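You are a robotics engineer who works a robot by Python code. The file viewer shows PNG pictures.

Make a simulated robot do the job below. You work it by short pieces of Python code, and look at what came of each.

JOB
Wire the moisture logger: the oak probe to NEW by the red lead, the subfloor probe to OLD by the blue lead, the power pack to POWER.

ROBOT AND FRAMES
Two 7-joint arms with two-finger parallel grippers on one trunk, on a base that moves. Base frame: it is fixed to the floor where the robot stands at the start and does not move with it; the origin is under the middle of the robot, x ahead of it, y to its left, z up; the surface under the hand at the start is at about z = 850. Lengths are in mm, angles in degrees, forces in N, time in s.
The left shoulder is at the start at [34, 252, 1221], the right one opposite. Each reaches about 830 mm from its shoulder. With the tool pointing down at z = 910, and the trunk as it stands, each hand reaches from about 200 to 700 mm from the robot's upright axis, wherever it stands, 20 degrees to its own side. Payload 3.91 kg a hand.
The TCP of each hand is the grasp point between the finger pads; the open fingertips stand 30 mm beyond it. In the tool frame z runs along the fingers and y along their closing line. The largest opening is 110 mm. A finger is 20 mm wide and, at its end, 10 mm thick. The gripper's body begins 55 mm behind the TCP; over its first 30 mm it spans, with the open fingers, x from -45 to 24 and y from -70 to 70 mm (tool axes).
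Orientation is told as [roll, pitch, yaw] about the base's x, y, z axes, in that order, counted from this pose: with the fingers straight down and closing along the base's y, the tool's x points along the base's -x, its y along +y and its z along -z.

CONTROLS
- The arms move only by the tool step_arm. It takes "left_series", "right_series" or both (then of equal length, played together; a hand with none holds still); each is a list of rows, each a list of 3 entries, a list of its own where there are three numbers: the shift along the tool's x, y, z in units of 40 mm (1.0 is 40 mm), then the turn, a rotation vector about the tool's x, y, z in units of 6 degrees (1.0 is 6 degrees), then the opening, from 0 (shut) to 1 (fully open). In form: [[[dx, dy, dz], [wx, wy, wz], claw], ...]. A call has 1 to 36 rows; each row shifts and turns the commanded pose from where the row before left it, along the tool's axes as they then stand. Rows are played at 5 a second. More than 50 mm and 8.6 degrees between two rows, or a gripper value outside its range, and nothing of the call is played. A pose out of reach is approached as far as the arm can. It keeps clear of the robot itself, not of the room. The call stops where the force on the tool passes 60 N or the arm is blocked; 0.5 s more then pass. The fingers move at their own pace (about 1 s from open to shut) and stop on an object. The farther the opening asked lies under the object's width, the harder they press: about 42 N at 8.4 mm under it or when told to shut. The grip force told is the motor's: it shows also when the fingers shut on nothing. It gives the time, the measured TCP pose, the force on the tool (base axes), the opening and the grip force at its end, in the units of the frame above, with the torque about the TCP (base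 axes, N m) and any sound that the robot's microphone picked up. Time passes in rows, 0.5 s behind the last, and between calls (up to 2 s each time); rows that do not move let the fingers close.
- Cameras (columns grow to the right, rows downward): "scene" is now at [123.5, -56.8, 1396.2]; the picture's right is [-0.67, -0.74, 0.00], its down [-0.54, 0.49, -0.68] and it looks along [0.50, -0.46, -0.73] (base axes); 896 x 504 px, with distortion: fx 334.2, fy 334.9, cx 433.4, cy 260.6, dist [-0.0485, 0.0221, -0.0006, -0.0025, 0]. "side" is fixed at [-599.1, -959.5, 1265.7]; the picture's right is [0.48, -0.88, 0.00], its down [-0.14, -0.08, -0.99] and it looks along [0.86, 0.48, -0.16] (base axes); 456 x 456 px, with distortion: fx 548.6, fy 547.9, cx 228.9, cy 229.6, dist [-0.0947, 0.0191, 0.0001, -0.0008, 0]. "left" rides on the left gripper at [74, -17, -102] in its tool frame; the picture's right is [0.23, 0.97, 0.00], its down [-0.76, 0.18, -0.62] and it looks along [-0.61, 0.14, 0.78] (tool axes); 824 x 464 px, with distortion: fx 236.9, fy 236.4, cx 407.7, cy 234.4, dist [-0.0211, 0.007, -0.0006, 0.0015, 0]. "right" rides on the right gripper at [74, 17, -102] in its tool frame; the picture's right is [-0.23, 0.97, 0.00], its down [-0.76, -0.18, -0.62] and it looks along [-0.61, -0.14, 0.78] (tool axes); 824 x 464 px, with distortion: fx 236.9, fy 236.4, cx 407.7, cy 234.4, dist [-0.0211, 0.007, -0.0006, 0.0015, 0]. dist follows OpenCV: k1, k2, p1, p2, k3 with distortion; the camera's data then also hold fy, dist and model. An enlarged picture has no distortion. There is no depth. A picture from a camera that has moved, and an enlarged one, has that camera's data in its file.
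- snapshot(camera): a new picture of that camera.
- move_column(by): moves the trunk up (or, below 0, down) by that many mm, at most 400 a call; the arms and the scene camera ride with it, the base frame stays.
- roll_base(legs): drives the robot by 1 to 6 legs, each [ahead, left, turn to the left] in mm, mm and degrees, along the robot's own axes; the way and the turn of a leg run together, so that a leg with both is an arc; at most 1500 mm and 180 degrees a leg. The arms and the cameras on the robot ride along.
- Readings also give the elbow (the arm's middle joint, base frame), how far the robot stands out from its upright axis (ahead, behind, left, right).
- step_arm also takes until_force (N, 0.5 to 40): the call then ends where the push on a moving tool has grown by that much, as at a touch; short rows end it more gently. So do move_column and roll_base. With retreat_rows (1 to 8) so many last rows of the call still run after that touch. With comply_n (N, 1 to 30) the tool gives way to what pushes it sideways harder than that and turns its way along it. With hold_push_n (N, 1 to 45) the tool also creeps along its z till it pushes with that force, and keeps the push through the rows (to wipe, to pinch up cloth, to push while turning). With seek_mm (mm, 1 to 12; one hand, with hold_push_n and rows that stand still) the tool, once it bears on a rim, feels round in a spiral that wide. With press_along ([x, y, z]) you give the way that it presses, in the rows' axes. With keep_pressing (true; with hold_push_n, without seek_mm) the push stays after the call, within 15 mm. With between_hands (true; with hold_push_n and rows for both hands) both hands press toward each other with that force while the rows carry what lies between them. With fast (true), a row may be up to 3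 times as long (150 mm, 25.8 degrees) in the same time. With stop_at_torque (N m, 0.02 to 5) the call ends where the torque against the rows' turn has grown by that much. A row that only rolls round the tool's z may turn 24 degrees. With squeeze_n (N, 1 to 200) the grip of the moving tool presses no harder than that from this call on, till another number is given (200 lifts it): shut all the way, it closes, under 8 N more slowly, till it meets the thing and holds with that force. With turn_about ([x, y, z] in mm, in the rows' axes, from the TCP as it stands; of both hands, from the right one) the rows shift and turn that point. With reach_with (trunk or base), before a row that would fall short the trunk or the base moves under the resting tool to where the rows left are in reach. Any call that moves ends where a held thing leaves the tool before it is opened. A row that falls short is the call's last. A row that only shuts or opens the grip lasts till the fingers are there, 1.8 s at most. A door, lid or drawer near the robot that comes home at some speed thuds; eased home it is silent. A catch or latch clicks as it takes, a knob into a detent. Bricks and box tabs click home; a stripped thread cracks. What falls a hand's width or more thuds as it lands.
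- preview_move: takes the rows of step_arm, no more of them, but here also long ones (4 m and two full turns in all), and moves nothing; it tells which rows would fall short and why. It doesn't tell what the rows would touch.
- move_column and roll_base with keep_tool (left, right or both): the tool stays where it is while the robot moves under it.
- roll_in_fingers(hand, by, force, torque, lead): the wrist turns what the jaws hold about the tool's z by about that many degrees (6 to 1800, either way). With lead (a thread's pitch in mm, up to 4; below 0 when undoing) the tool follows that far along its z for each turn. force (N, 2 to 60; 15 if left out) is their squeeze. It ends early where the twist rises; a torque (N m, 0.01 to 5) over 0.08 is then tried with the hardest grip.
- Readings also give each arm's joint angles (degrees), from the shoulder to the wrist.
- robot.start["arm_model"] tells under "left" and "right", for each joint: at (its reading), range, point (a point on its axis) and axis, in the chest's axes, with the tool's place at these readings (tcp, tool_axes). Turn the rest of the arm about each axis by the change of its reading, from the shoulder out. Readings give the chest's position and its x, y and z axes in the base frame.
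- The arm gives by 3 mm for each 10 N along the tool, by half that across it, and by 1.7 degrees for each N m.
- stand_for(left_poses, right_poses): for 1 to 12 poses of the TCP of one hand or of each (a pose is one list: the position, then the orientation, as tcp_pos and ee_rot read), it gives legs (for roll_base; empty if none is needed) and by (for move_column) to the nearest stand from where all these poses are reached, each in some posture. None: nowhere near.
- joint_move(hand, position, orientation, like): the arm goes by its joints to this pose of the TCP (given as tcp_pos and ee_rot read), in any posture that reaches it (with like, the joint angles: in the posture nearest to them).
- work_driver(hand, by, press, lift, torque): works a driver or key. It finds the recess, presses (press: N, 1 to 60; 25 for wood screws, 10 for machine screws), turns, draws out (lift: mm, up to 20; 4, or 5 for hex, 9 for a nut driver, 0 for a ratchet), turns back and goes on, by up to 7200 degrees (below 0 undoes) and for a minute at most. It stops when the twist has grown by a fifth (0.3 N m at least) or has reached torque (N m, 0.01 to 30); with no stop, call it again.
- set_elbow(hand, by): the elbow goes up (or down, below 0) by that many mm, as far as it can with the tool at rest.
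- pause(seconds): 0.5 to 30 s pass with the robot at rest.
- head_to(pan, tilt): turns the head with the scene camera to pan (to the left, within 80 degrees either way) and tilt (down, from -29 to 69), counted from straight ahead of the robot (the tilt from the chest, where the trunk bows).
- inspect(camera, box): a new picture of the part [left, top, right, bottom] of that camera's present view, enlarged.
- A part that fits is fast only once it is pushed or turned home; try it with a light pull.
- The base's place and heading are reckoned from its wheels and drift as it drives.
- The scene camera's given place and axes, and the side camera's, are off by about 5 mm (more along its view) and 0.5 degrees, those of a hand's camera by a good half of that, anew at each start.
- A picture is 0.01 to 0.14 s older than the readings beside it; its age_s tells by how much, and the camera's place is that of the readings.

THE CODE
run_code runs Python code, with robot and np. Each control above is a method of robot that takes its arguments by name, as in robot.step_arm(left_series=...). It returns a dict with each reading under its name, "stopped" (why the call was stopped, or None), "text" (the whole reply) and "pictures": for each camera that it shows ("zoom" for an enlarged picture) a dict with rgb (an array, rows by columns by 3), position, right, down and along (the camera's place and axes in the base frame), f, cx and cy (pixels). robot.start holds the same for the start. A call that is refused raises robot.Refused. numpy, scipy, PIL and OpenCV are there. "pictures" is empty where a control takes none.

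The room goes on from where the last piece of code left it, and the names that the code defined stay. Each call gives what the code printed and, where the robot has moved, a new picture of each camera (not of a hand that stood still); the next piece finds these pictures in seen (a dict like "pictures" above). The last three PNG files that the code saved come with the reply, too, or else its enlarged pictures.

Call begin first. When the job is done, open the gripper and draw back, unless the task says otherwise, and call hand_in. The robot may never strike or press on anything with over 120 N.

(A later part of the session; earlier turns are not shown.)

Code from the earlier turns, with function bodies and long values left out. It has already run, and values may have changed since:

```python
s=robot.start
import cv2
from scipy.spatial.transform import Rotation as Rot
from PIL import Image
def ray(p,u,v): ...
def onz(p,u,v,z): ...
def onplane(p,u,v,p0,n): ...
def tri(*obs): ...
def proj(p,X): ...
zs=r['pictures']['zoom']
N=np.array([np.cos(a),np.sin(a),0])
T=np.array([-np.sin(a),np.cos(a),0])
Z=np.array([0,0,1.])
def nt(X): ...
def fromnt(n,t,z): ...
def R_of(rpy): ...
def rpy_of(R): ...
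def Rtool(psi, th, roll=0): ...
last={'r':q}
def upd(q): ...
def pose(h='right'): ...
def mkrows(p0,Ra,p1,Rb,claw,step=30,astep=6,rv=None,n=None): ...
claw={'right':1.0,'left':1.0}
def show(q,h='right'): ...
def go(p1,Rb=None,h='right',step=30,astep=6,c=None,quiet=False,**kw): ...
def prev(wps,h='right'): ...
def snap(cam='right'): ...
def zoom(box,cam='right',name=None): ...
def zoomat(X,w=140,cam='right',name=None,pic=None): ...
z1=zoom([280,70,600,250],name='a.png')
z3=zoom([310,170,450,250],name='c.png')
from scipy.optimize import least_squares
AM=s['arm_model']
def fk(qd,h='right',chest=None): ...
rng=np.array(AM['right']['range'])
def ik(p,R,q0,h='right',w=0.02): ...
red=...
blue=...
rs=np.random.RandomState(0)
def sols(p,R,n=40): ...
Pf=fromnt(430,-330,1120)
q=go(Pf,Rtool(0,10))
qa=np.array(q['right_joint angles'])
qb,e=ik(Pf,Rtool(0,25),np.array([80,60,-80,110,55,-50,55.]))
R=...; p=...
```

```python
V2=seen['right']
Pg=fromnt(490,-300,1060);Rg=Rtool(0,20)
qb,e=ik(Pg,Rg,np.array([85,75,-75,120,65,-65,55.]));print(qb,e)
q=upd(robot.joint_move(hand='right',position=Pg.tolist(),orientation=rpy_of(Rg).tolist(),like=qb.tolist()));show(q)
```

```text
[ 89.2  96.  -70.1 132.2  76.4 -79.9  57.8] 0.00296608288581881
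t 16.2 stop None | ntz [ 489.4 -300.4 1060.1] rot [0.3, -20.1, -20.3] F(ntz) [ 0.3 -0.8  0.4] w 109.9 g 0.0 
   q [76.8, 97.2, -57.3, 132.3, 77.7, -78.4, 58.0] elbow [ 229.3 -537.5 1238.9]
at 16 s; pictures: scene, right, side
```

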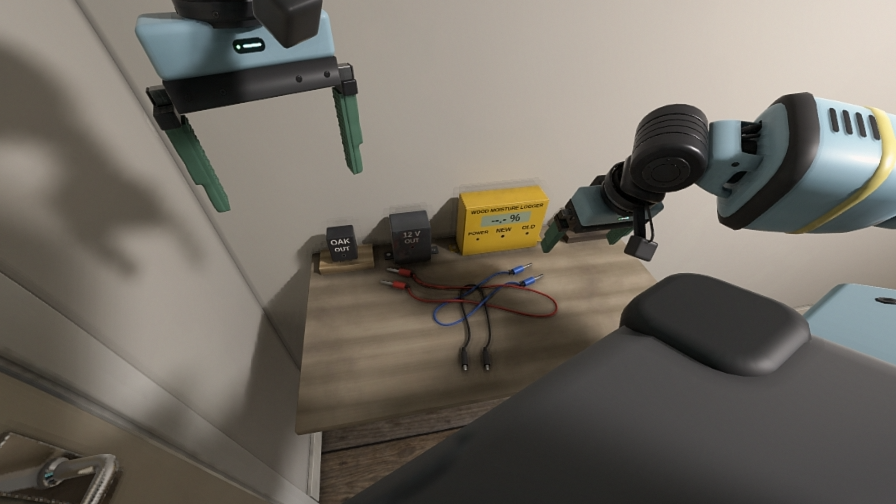

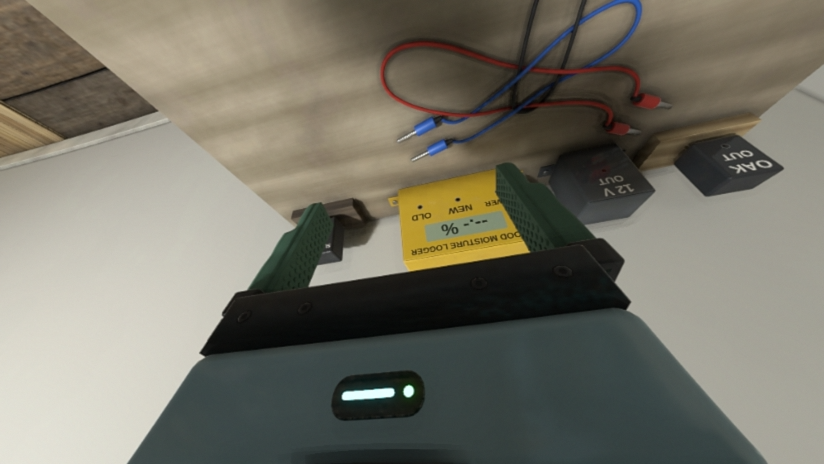

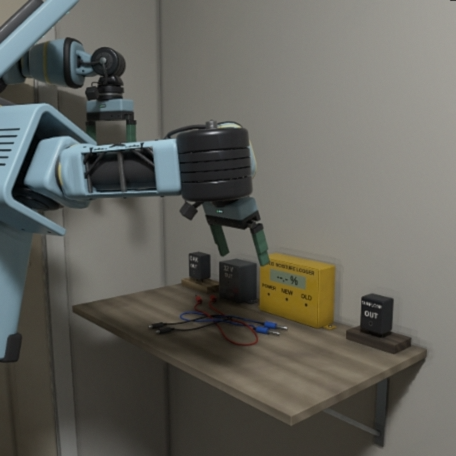

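```python
SO={'POWER':fromnt(691.3,-192,890.7),'NEW':fromnt(691.2,-252,890.7),'OLD':fromnt(690.9,-312.5,891),'SUB':fromnt(691.7,-488,891),'12V':fromnt(690,-41.6,891),'OAK':fromnt(691.8,106,890)}
views=[]
def view(P,R,names,w=137):
    go(P,R,quiet=True)
    q=upd(robot.pause(seconds=0.6));show(q)
    pic=snap();v={'pose':pose(),'pic':pic,'z':{}}
    for nm in names:
        v['z'][nm]=zoomat(SO[nm],w,pic=pic)
    views.append(v);return v
v=view(fromnt(590,-252,950),Rtool(0,25),['POWER','NEW','OLD'])
Image.fromarray(np.vstack([v['z'][k]['rgb'] for k in v['z']])).save('a.png')
```

```text
t 18.4 stop None | ntz [ 588.2 -251.5  949.1] rot [-0.2, -25.0, -19.6] F(ntz) [-0.9 -0.8 -0.2] w 109.9 g 0.1 
   q [68.4, 75.8, -62.8, 113.8, 55.8, -71.1, 60.9] elbow [ 315.7 -493.4 1159.2]
at 18 s; pictures: scene, right, side, a.png
```

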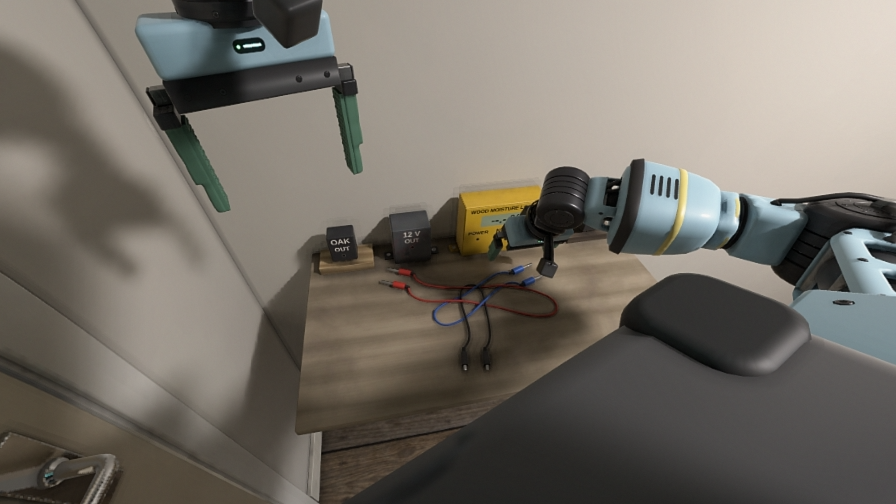

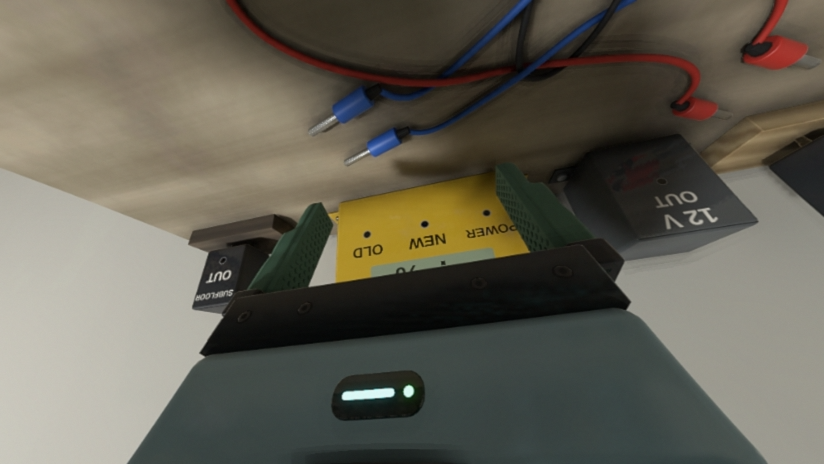

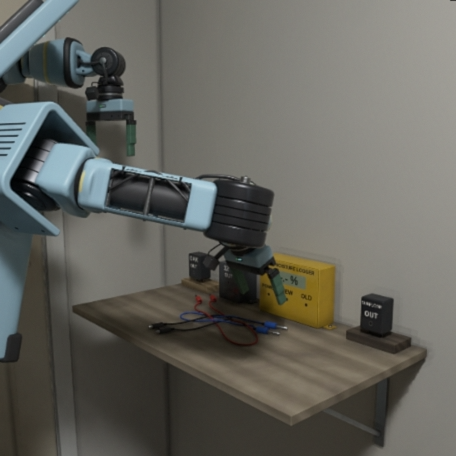

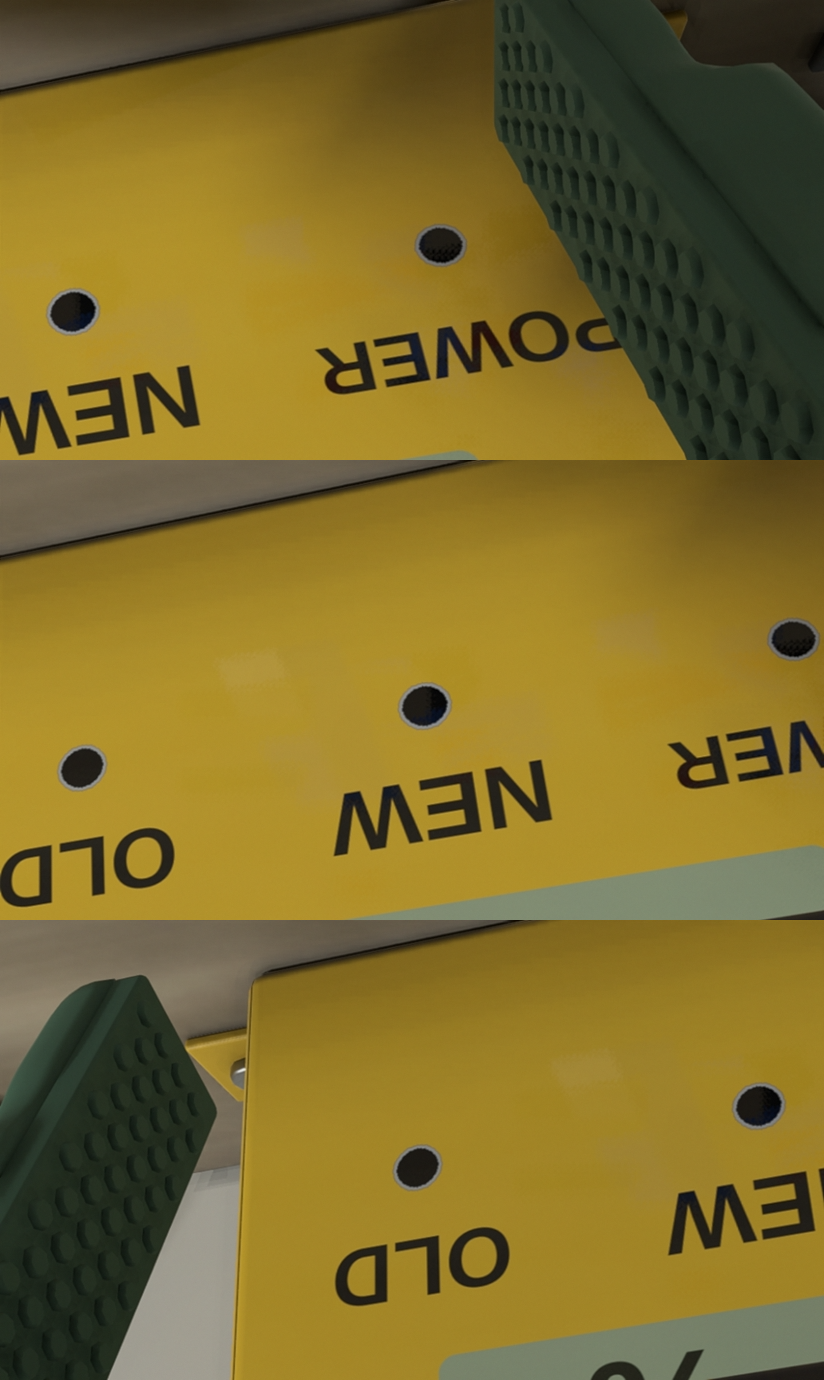

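```python
view(fromnt(590,-330,960),Rtool(25,25),['POWER','NEW','OLD'])
view(fromnt(570,-250,1010),Rtool(0,0),['POWER','NEW','OLD'])
view(fromnt(590,-180,960),Rtool(-30,25),['POWER','NEW','OLD'])
view(fromnt(600,-420,950),Rtool(-20,25),['SUB','OLD'])
view(fromnt(630,-490,935),Rtool(0,25),['SUB','OLD'])
view(fromnt(600,-540,960),Rtool(25,20),['SUB'])
def sheet(items,name,cols=3,sc=0.5):
    ims=[cv2.resize(i,None,fx=sc,fy=sc,interpolation=cv2.INTER_AREA) for i in items]
    h=max(i.shape[0] for i in ims);w=max(i.shape[1] for i in ims)
    rowsn=(len(ims)+cols-1)//cols;o=np.zeros((rowsn*h,cols*w,3),np.uint8)
    for k,i in enumerate(ims): o[k//cols*h:k//cols*h+i.shape[0],k%cols*w:k%cols*w+i.shape[1]]=i
    Image.fromarray(o).save(name)
sheet([z['rgb'] for v in views[1:] for z in v['z'].values()],'a.png')
```

```text
t 20.4 stop None | ntz [ 593.6 -330.1  961.5] rot [-0.3, -24.9, 5.1] F(ntz) [-0.5  0.  -0.2] w 109.9 g 0.1 
   q [65.6, 88.7, -62.2, 106.6, 78.0, -53.1, 16.2] elbow [ 267.7 -526.7 1206.4]
t 22.6 stop None | ntz [ 567.6 -249.9 1009.5] rot [0.3, -0.1, -19.8] F(ntz) [ 0.4  0.7 -0.2] w 109.9 g 0.1 
   q [79.9, 69.7, -59.5, 102.2, 82.3, -96.5, 49.4] elbow [ 347.6 -461.1 1165.7]
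t 24.9 stop None | ntz [ 590.8 -180.2  959.5] rot [-0.1, -24.8, -50.4] F(ntz) [-0.8  1.6 -0.5] w 109.9 g 0.2 
   q [75.6, 57.4, -65.1, 109.1, 49.3, -96.5, 95.9] elbow [ 381.  -412.8 1121.6]
t 27.8 stop None | ntz [ 600.3 -420.8  950.1] rot [-0.4, -25.1, -39.7] F(ntz) [ 1.1 -0.3 -0.3] w 109.9 g 0.2 
   q [65.2, 90.2, -64.2, 102.5, 63.6, -60.7, 61.6] elbow [ 259.5 -525.8 1208. ]
t 29.6 stop None | ntz [ 628.8 -490.4  936.7] rot [0.1, -25.3, -20.0] F(ntz) [ 0.  -0.4  0.4] w 109.9 g 0.1 
   q [62.7, 90.6, -65.1, 84.2, 84.8, -46.2, 17.3] elbow [ 258.5 -528.4 1207.8]
t 31.6 stop None | ntz [ 601.  -540.3  957.5] rot [0.2, -19.8, 5.0] F(ntz) [-0.1 -0.4 -0.9] w 109.9 g 0.0 
   q [63.2, 93.5, -64.2, 73.2, 108.3, -56.3, -30.5] elbow [ 249.  -534.1 1221.2]
at 32 s; pictures: scene, right, side, a.png
```

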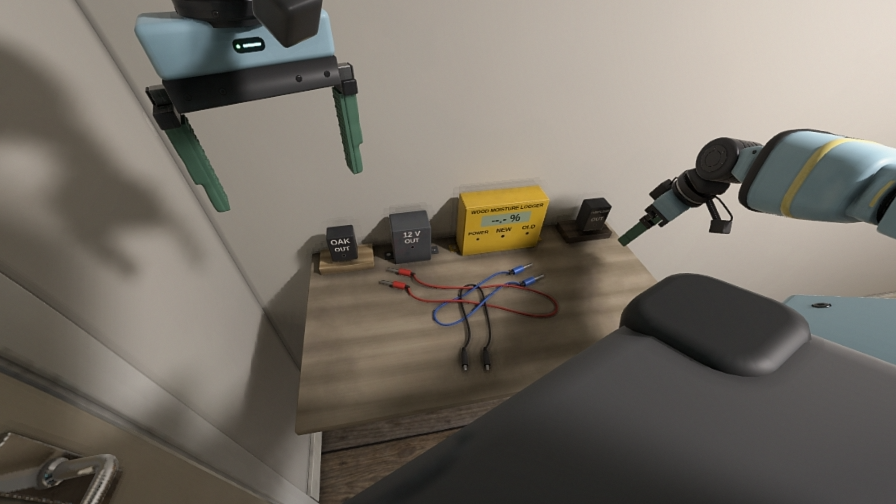

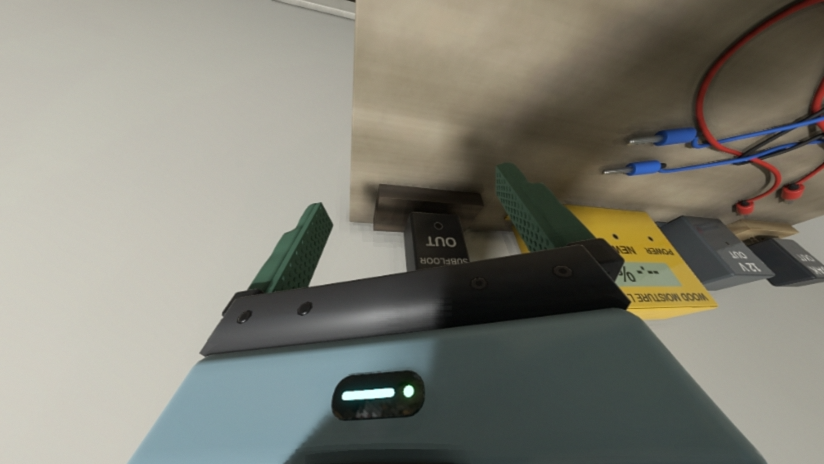

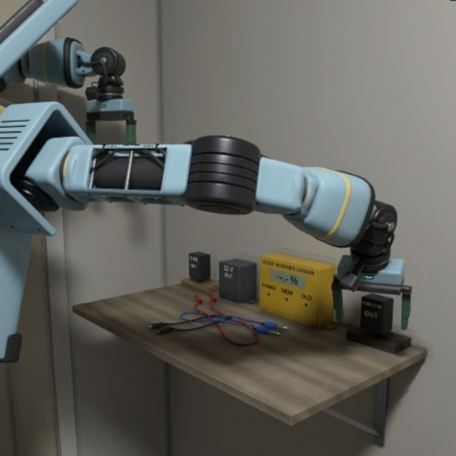

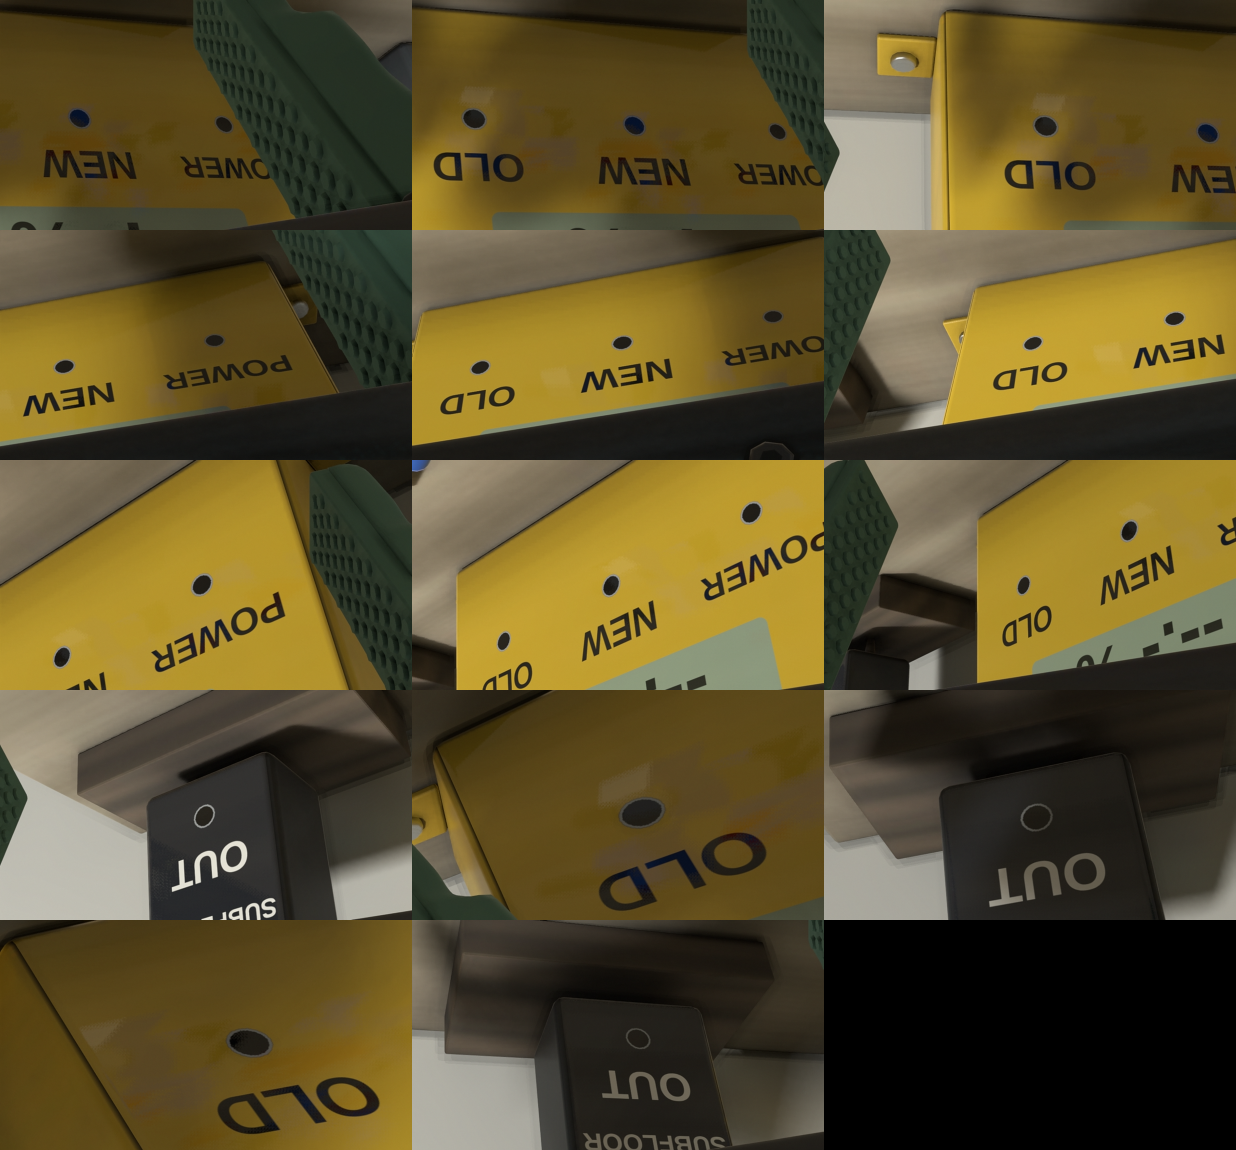

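```python
go(fromnt(560,-400,980),Rtool(0,25),quiet=True)
pv=prev([(fromnt(590,-100,960),Rtool(25,25)),(fromnt(610,-40,945),Rtool(0,25)),(fromnt(600,40,950),Rtool(25,25)),(fromnt(630,106,935),Rtool(0,25))])
if 'every row' in pv['text']:
    n0=len(views)
    view(fromnt(590,-100,960),Rtool(25,25),['12V','POWER'])
    view(fromnt(615,-40,945),Rtool(0,25),['12V','POWER','OAK'])
    view(fromnt(600,40,950),Rtool(25,25),['12V','OAK'])
    view(fromnt(630,106,935),Rtool(0,25),['12V','OAK'])
    sheet([z['rgb'] for v in views[n0:] for z in v['z'].values()],'a.png')
```

```text
5 every row is in reach
t 36.2 stop None | ntz [ 587.3 -100.6  963. ] rot [0.8, -24.8, 4.6] F(ntz) [-0.   0.4  0. ] w 109.9 g 0.2 
   q [74.3, 57.0, -62.9, 110.9, 56.4, -76.7, 45.6] elbow [ 379.6 -408.8 1117.5]
t 38.2 stop None | ntz [616.6 -40.3 944.8] rot [-0.4, -25.0, -19.6] F(ntz) [ 0.1  0.3 -0.3] w 109.9 g 0.0 
   q [77.3, 39.8, -66.0, 97.9, 44.4, -88.7, 70.7] elbow [ 415.8 -318.5 1092. ]
t 40.3 stop None | ntz [600.6  39.7 949. ] rot [-0.1, -25.2, 4.8] F(ntz) [-0.2 -0.2  0.5] w 109.9 g 0.1 
   q [80.3, 33.5, -69.0, 95.1, 48.7, -81.2, 51.7] elbow [ 423.7 -281.7 1092.8]
t 42.3 stop None | ntz [627.8 106.9 935.1] rot [0.0, -25.2, -19.7] F(ntz) [ 0.1 -0.2  0.8] w 109.9 g 0.0 
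   q [82.5, 15.3, -69.1, 72.9, 39.5, -87.4, 71.0] elbow [ 427.2 -175.7 1089.9]
at 42 s; pictures: scene, right, side, a.png
```

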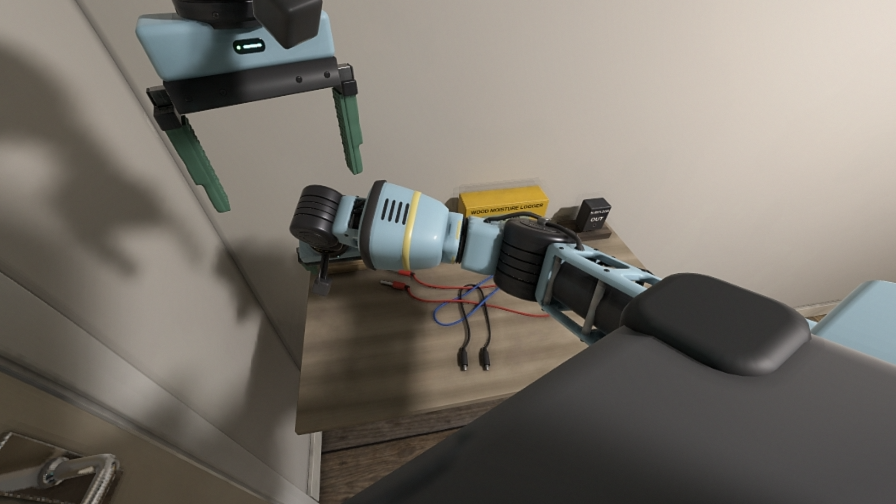

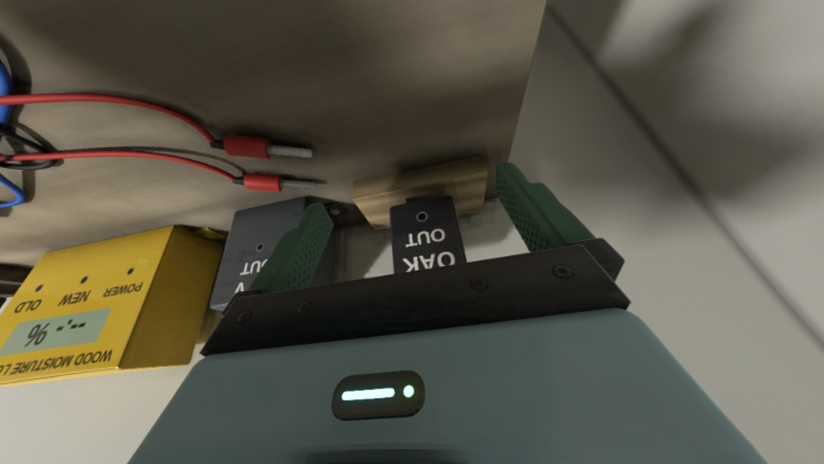

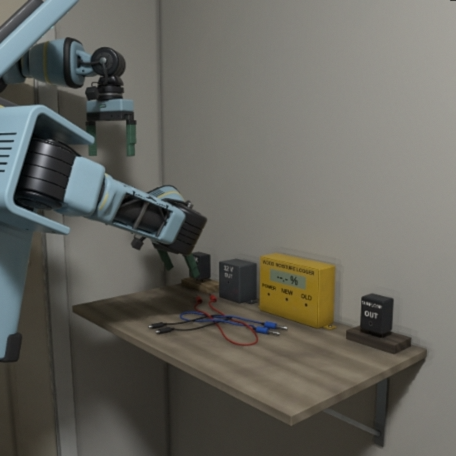

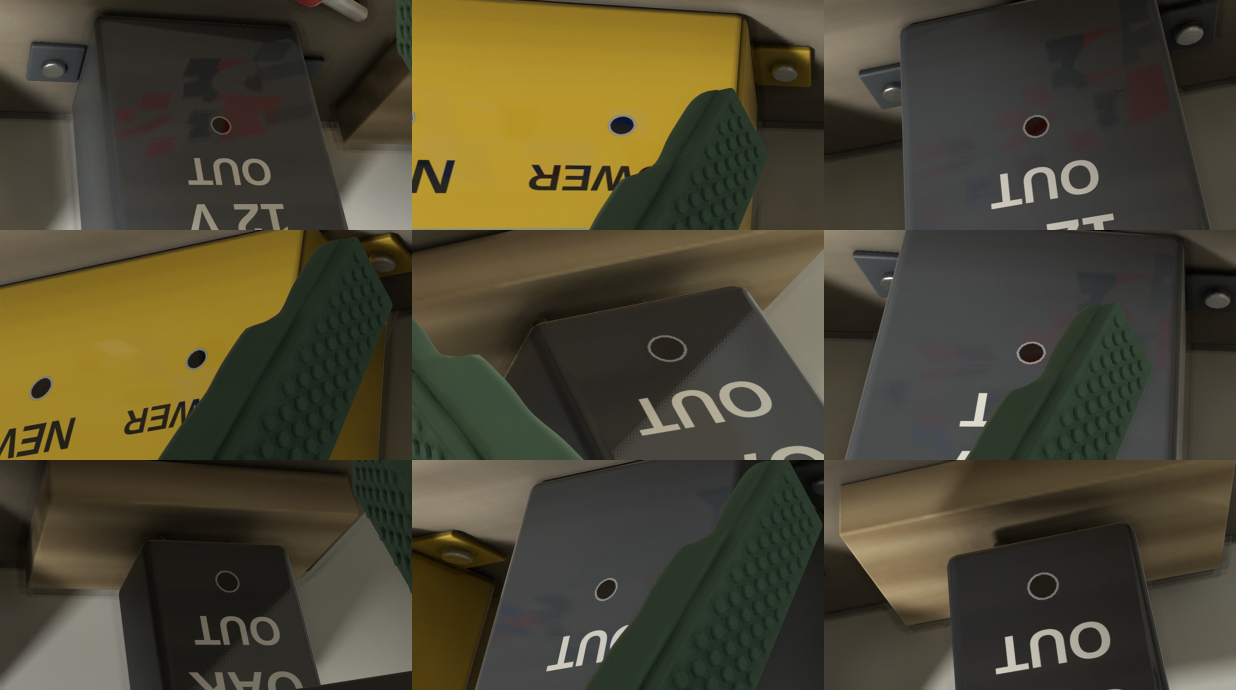

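```python
from scipy.ndimage import map_coordinates,gaussian_filter
from scipy.optimize import minimize
man=[{'POWER':(441,245),'NEW':(425,246),'OLD':(417,247)}]
h1=[(224,125),(634,126),(1045,126),(214,340),(622,343),(1033,343),(202,584),(611,585),(1023,585),(204,816),(641,812),(1036,817),(250,1043),(638,1038)]
h2=[(221,125),(622,125),(1036,126),(197,358),(667,348),(1031,352),(227,581),(606,589),(1043,586)]
hs=[((u%412)*2+.5,(v%230)*2+.5) for u,v in h1+h2];k=0
for v in views[1:]:
    d={}
    for nm in v['z']: d[nm]=hs[k];k+=1
    man.append(d)
def refine(z,X,uv,rin=3.1,rout=3.95):
    g=gaussian_filter(z['rgb'].astype(float)[:,:,2],0.8)
    X0=onplane(z,uv[0],uv[1],X,N);an=np.linspace(0,2*np.pi,48,endpoint=False)
    c=proj(z,X0)
    ri=np.array([proj(z,X0+rin*(np.cos(a)*T+np.sin(a)*Z)) for a in an])-c
    ro=np.array([proj(z,X0+rout*(np.cos(a)*T+np.sin(a)*Z)) for a in an])-c
    def f(x):
        a=map_coordinates(g,[ri[:,1]+x[1],ri[:,0]+x[0]],order=1);b=map_coordinates(g,[ro[:,1]+x[1],ro[:,0]+x[0]],order=1)
        return -(b-a).mean()
    best=min(((f((uv[0]+i,uv[1]+j)),i,j) for i in np.arange(-4,4.1,.5) for j in np.arange(-4,4.1,.5)))
    return (uv[0]+best[1],uv[1]+best[2])
obs=[]
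for v,d in zip(views,man):
    for nm,uv in d.items():
        u2=refine(v['z'][nm],SO[nm],uv);obs.append((v['z'][nm],nm,u2));
print([ (round(o[2][0]-m[0],1),round(o[2][1]-m[1],1)) for o,m in zip(obs,[uv for d in man for uv in d.values()])])
def corr(p,x):
    C=np.array([p['right'],p['down'],p['along']],float).T
    o=dict(p);o['position']=np.array(p['position'])+C@x[:3]
    C2=C@Rot.from_rotvec(np.radians(x[3:6])).as_matrix()
    o['right'],o['down'],o['along']=C2.T;return o
names=list(SO)
def res(x):
    r=[]
    for z,nm,uv in obs:
        i=names.index(nm);X=x[6+3*i:9+3*i];c=corr(z,x)
        dep=(X-c['position'])@c['along']
        r+=list((proj(c,X)-uv)*dep/z['f']/0.3)
    return np.r_[r,x[:3]/3,x[3:6]/0.4]
x0=np.r_[np.zeros(6),np.concatenate([SO[n] for n in names])]
o=least_squares(res,x0);CAL=o.x[:6]
cov=np.linalg.inv(o.jac.T@o.jac);sd=np.sqrt(np.diag(cov))
np.set_printoptions(precision=2)
print(CAL,sd[:6]);print((o.fun[:-6]*0.3).reshape(-1,2).T)
for i,n_ in enumerate(names): print(n_,nt(o.x[6+3*i:9+3*i]),sd[6+3*i:9+3*i])
```

```text
[(np.float64(-1.0), np.float64(-0.5)), (np.float64(-0.5), np.float64(-0.5)), (np.float64(0.0), np.float64(0.0)), (np.float64(-1.0), np.float64(-2.0)), (np.float64(0.0), np.float64(-1.5)), (np.float64(0.5), np.float64(-0.5)), (np.float64(0.0), np.float64(0.0)), (np.float64(0.0), np.float64(-1.5)), (np.float64(-1.0), np.float64(-0.5)), (np.float64(-1.5), np.float64(0.5)), (np.float64(-1.0), np.float64(0.5)), (np.float64(0.5), np.float64(0.0)), (np.float64(-0.5), np.float64(-0.5)), (np.float64(0.0), np.float64(0.5)), (np.float64(-0.5), np.float64(0.0)), (np.float64(-2.5), np.float64(-1.5)), (np.float64(-0.5), np.float64(0.0)), (np.float64(-1.0), np.float64(-0.5)), (np.float64(-1.0), np.float64(-0.5)), (np.float64(-0.5), np.float64(0.0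)), (np.float64(-2.0), np.float64(1.5)), (np.float64(-0.5), np.float64(0.0)), (np.float64(-0.5), np.float64(1.0)), (np.float64(0.0), np.float64(0.0)), (np.float64(-0.5), np.float64(0.0)), (np.float64(-1.0), np.float64(-1.0))]
[-0.32  0.4  -2.85 -0.41  0.11 -0.06] [0.65 1.1  0.41 0.12 0.11 0.05]
[[-0.11 -0.24 -0.35  0.31  0.44 -0.15 -0.36 -0.5  -0.55  0.66  0.55  0.8
  -0.71  0.01  0.69  0.3  -0.41 -0.08  0.07 -0.71 -0.27 -0.86  0.84  1.3
  -0.29 -0.4 ]
 [ 0.82  0.66  0.7  -0.58 -0.6  -0.42  0.13 -0.04  0.23  0.19 -0.12 -0.33
  -0.49 -0.4  -0.41 -0.05  0.97 -0.4  -0.14 -0.15 -0.5  -0.12  1.1   0.8
  -0.37 -0.45]]
POWER [ 683.16 -190.36  900.99] [0.3  0.37 0.88]
NEW [ 683.02 -250.21  901.09] [0.36 0.39 0.9 ]
OLD [ 683.93 -310.27  900.64] [0.33 0.34 0.88]
SUB [ 682.69 -485.47  901.66] [0.43 0.43 0.95]
12V [682.71 -40.39 900.96] [0.37 0.4  0.91]
OAK [680.61 109.22 901.51] [0.66 0.38 0.94]
at 42 s; pictures: none, as the robot has not moved
```

```python
for i,n_ in enumerate(names): SO[n_]=o.x[6+3*i:9+3*i].copy()
def cz(X,w=137,name=None,pic=None): return corr(zoomat(X,w,name=name,pic=pic),CAL)
A1=cz(fromnt(630,5,860),150,'a.png')
go(fromnt(600,-25,935),Rtool(64,20),quiet=True)
q=upd(robot.pause(seconds=0.6));show(q)
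A2=cz(fromnt(630,-5,860),180,'b.png')
Dz=zoom([130,190,300,330],'side','c.png')
```

```text
t 45.5 stop None | ntz [599.21 -26.24 934.  ] rot [0.2, -20.3, 43.7] F(ntz) [0.64 0.87 0.8 ] w 109.9 g 0.0 
   q [79.4, 45.1, -68.0, 93.2, 71.2, -72.4, 0.1] elbow [ 410.89 -347.95 1108.7 ]
at 45 s; pictures: scene, right, side, a.png, b.png, c.png
```

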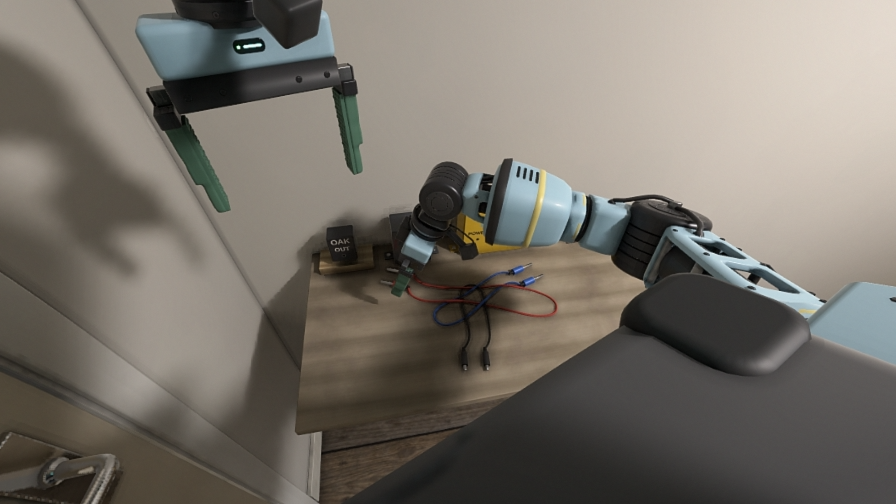

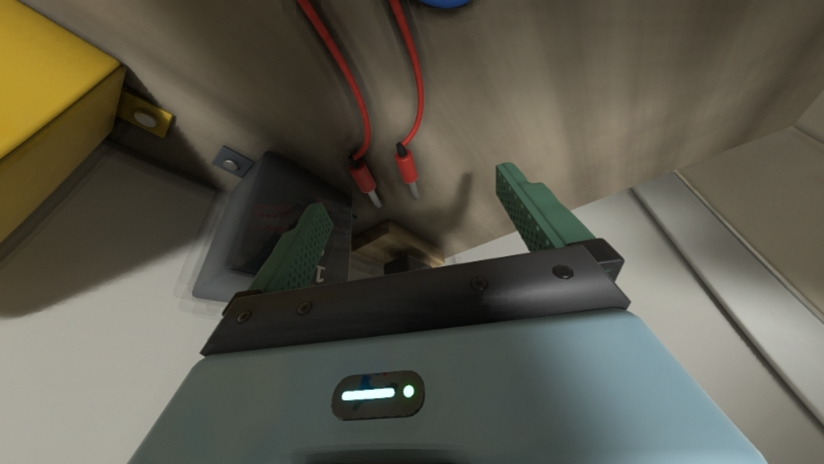

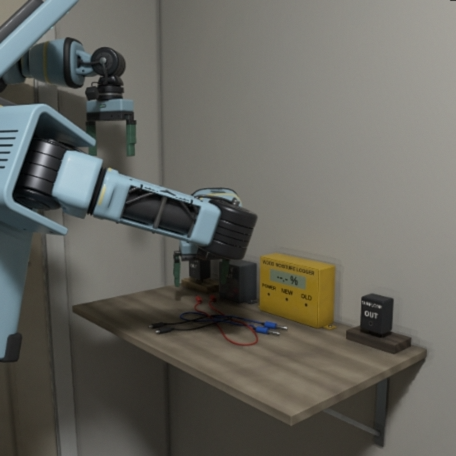

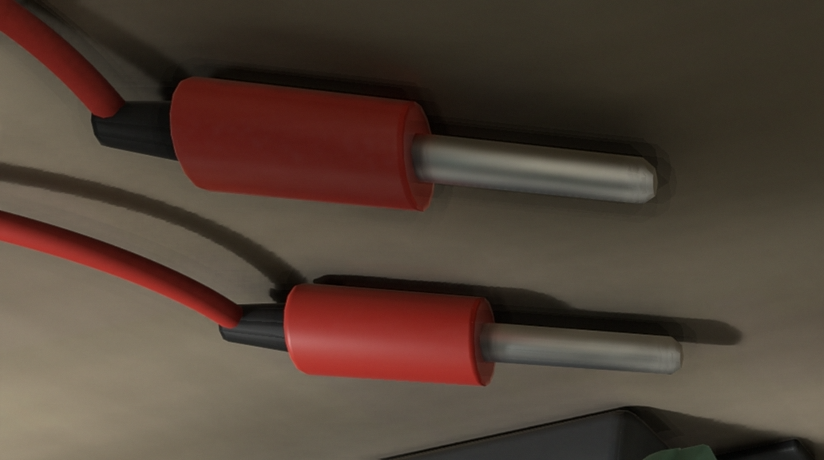

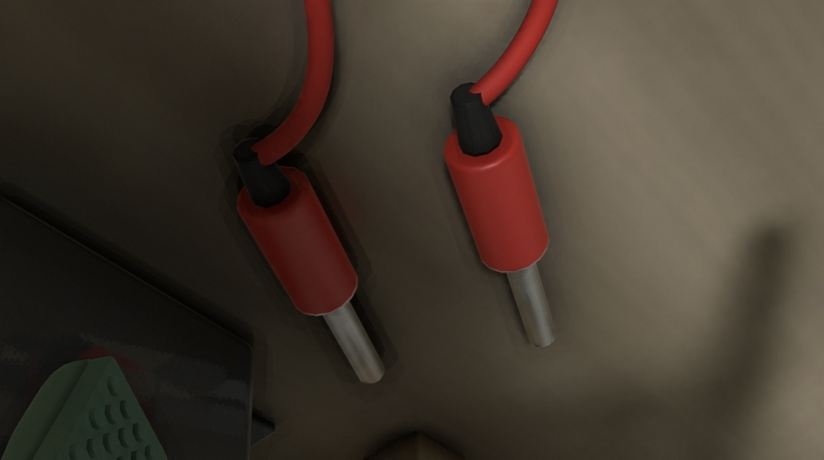

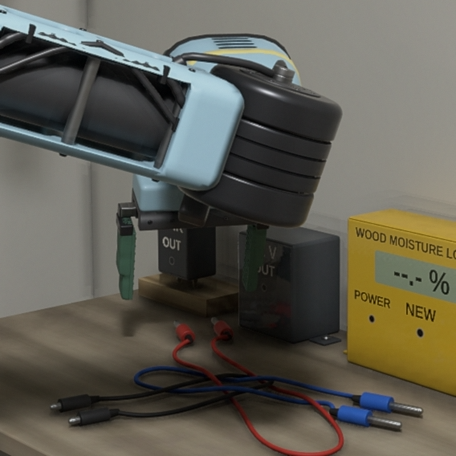

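```python
def P3(*o):
    X,e=tri(*o);print(nt(X),e);return X
r1t=P3((A1,655,180),(A2,541,339));r1b=P3((A1,93,131),(A2,464,93))
r2t=P3((A1,681,355),(A2,372,374));r2b=P3((A1,221,329),(A2,247,150))
def plugmodel(pic,tip,d,L=(25,27,10),rad=(2.9,7,3)):
    im=pic['rgb'].copy();d=d/np.linalg.norm(d);e1=np.cross(d,Z);e1/=np.linalg.norm(e1);e2=np.cross(d,e1)
    s0=0
    for l,r_ in zip(L,rad):
        for ss in (s0,s0+l):
            pts=np.array([proj(pic,tip-d*ss+r_*(np.cos(a)*e1+np.sin(a)*e2)) for a in np.linspace(0,6.283,30)])
            cv2.polylines(im,[(pts*16).astype(np.int32)],True,(0,255,0),1,cv2.LINE_AA,4)
        s0+=l
    return im
def along(pic,u,v,tip,d):
    o_,w=ray(pic,u,v);d=d/np.linalg.norm(d)
    x=np.linalg.lstsq(np.c_[-d,-w],o_-tip,rcond=None)[0];return x[0],np.linalg.norm(tip-d*x[0]-o_-w*x[1])
d1=r1t-r1b;d2=r2t-r2b;print(np.linalg.norm(d1),np.linalg.norm(d2),nt(d1),nt(d2))
print(along(A1,415,157,r1t,d1),along(A1,190,78,r1t,d1),along(A1,205,190,r1t,d1),along(A1,415,101,r1t,d1),along(A1,421,210,r1t,d1),along(A1,550,149,r1t,d1),along(A1,548,194,r1t,d1))
```

```text
[633.    37.95 858.34] [0.19 0.19]
[604.75 -21.77 859.78] [0.02 0.02]
[667.67  21.48 858.4 ] [0.08 0.08]
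[639.43 -37.58 859.91] [0.17 0.17]
66.07407695087419 65.48553715963796 [28.25 59.71 -1.45] [28.24 59.06 -1.51]
(np.float64(29.925270240984585), np.float64(0.34931655450527693)) (np.float64(54.61911813447922), np.float64(7.410073136193891)) (np.float64(54.61853167227509), np.float64(6.05967285740178)) (np.float64(29.296020458558274), np.float64(7.371281710783204)) (np.float64(29.685973557579242), np.float64(6.384751328846109)) (np.float64(13.325314954822375), np.float64(2.9669268912982893)) (np.float64(13.888994295098867), np.float64(2.9195952984917843))
at 45 s; pictures: none, as the robot has not moved
```

```python
def settle(s_=0.5,h='right'):
    return upd(robot.pause(seconds=s_))
def fine(P,R,tol=0.5,it=3,h='right',**kw):
    for i in range(it):
        p,Ra=pose(h)
        ea=np.degrees(np.linalg.norm(Rot.from_matrix(R@Ra.T).as_rotvec()))
        if np.linalg.norm(P-p)<tol and ea<0.35: break
        q=go(P,R,h=h,quiet=True,**kw)
        if q['stopped']: return q
    show(last['r'],h);return last['r']
def grasp_pose(tip,d,th=25,ztab=851,gap=1.0,front=3.0,pin=30):
    dn=nt(d);psi=np.degrees(np.arctan2(dn[1],dn[0]));dh=np.array([d[0],d[1],0]);dh/=np.linalg.norm(dh)
    t=np.radians(th);sc=pin+front+20*np.cos(t)
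    c=tip-dh*sc;c[2]=ztab+gap
    return c+(10*np.cos(t)-30*np.sin(t))*dh+(10*np.sin(t)+30*np.cos(t))*Z,Rtool(psi,th),psi
G,RG,psi=grasp_pose(r1t,d1);print(nt(G),psi)
go(pose()[0],c=28/110,quiet=True)
go(G+Z*25,RG,quiet=True,step=15,until_force=8)
fine(G+Z*25,RG)
A3=cz(G-Z*10,180,'a.png')
Dz=zoom([160,220,280,330],'side','c.png')
```

```text
[609.59 -11.54 883.42] 64.68191480146926
t 49.8 stop None | ntz [608.55 -12.41 909.8 ] rot [-0.1, -25.0, 44.7] F(ntz) [-0.82 -0.09 -0.4 ] w 28.0 g 0.1 
   q [75.9, 43.7, -67.5, 90.3, 69.2, -65.1, -2.8] elbow [ 406.31 -341.53 1093.2 ]
    ["right joints allow a turn about the tool's z of: [230.0, -170.0]"]
at 50 s; pictures: scene, right, side, a.png, c.png
```

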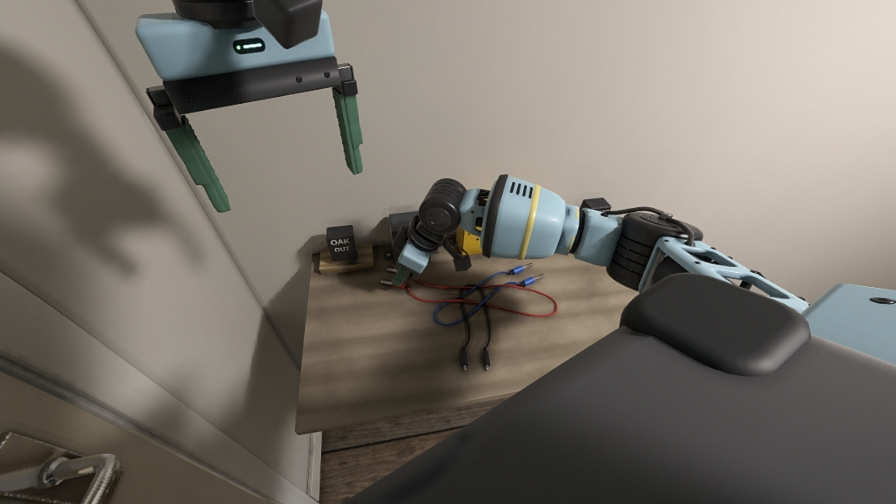

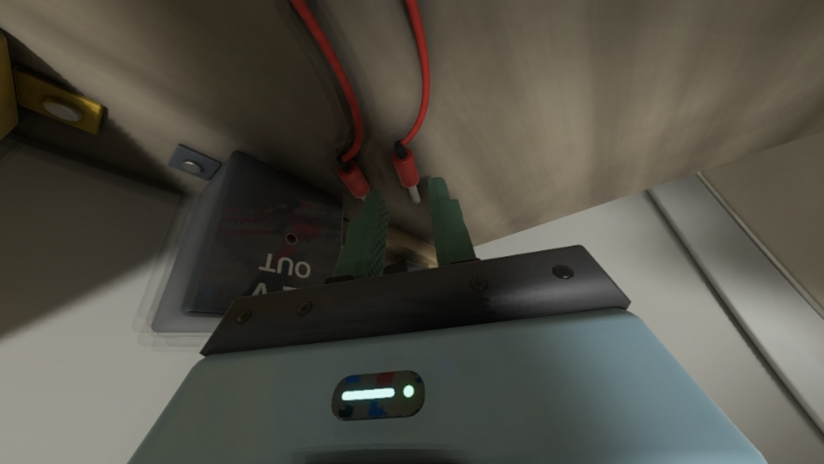

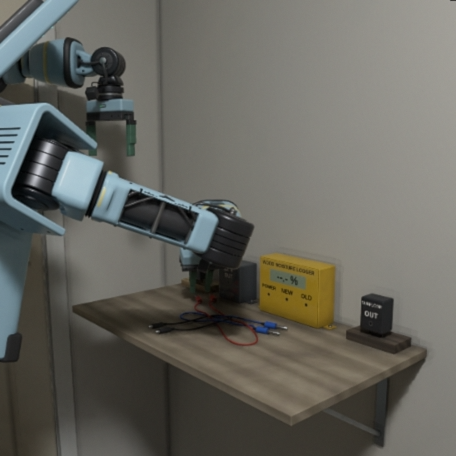

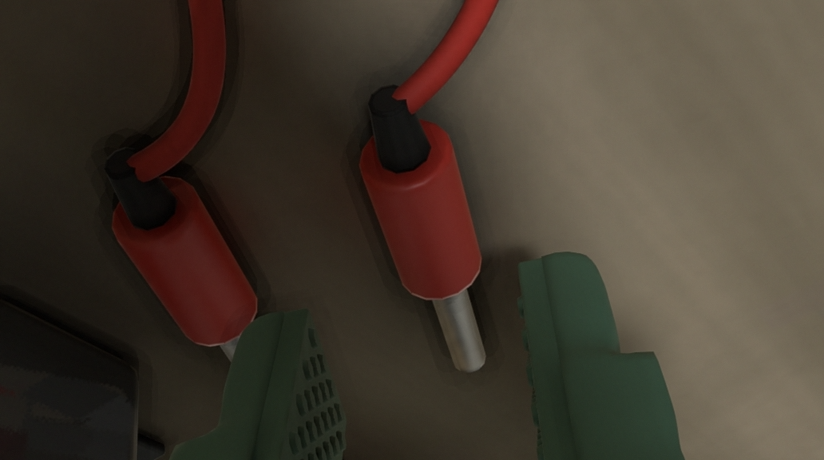

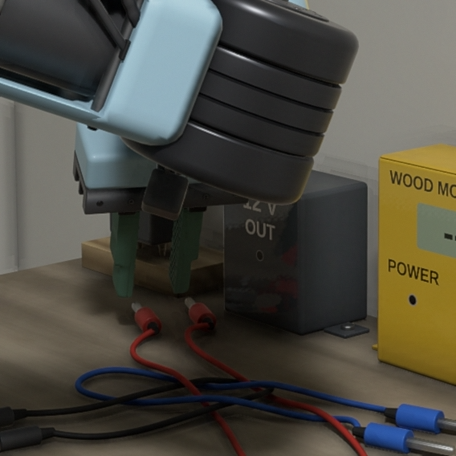

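```python
def rel(dv,h='right',n=1,**kw):
    p,R=pose(h);rows=[[(R.T@np.array(dv,float)/40/n).tolist(),[0,0,0],claw[h]]]*n
    return upd(robot.step_arm(**{h+'_series':rows},**kw))
for dv in [(0,0,0),(0,0,0),(1,0,0),(1,0,0),(0,1,0),(0,0,-1),(0,0,0),(0,0,-2),(0,0,0)]:
    q=rel(fromnt(*dv));print(dv,nt(pose()[0]),q['right_ee_rot'],q['time'])
q=settle();print(nt(pose()[0]))
q=settle();print(nt(pose()[0]))
for i in range(3):
    A=cz(G-Z*10,180);print(nt(A['position']),proj(A,r1t))
```

```text
(0, 0, 0) [608.7  -12.25 909.9 ] [-0.1, -25.0, 44.7] 50.0
(0, 0, 0) [608.7  -12.25 910.  ] [-0.1, -25.0, 44.7] 50.3
(1, 0, 0) [610.14 -11.83 910.1 ] [-0.1, -25.0, 44.7] 50.8
(1, 0, 0) [610.24 -11.8  910.3 ] [-0.1, -25.0, 44.7] 51.1
(0, 1, 0) [609.93 -10.95 908.6 ] [-0.1, -25.0, 44.7] 51.8
(0, 0, -1) [610.64 -12.61 910.1 ] [-0.1, -25.0, 44.7] 52.2
(0, 0, 0) [610.64 -12.61 910.1 ] [-0.1, -25.0, 44.7] 52.5
(0, 0, -2) [611.31 -11.83 907.1 ] [-0.1, -25.0, 44.7] 53.0
(0, 0, 0) [611.22 -11.87 907.1 ] [-0.1, -25.0, 44.7] 53.3
[611.22 -11.87 907.2 ]
[611.31 -11.83 907.2 ]
[ 547.26 -106.95  971.61] [467.67 351.82]
[ 547.26 -106.95  971.61] [467.67 351.82]
[ 547.26 -106.95  971.61] [467.67 351.82]
at 54 s; pictures: scene, side, 122_zoom.png, 124_zoom.png, 126_zoom.png
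```

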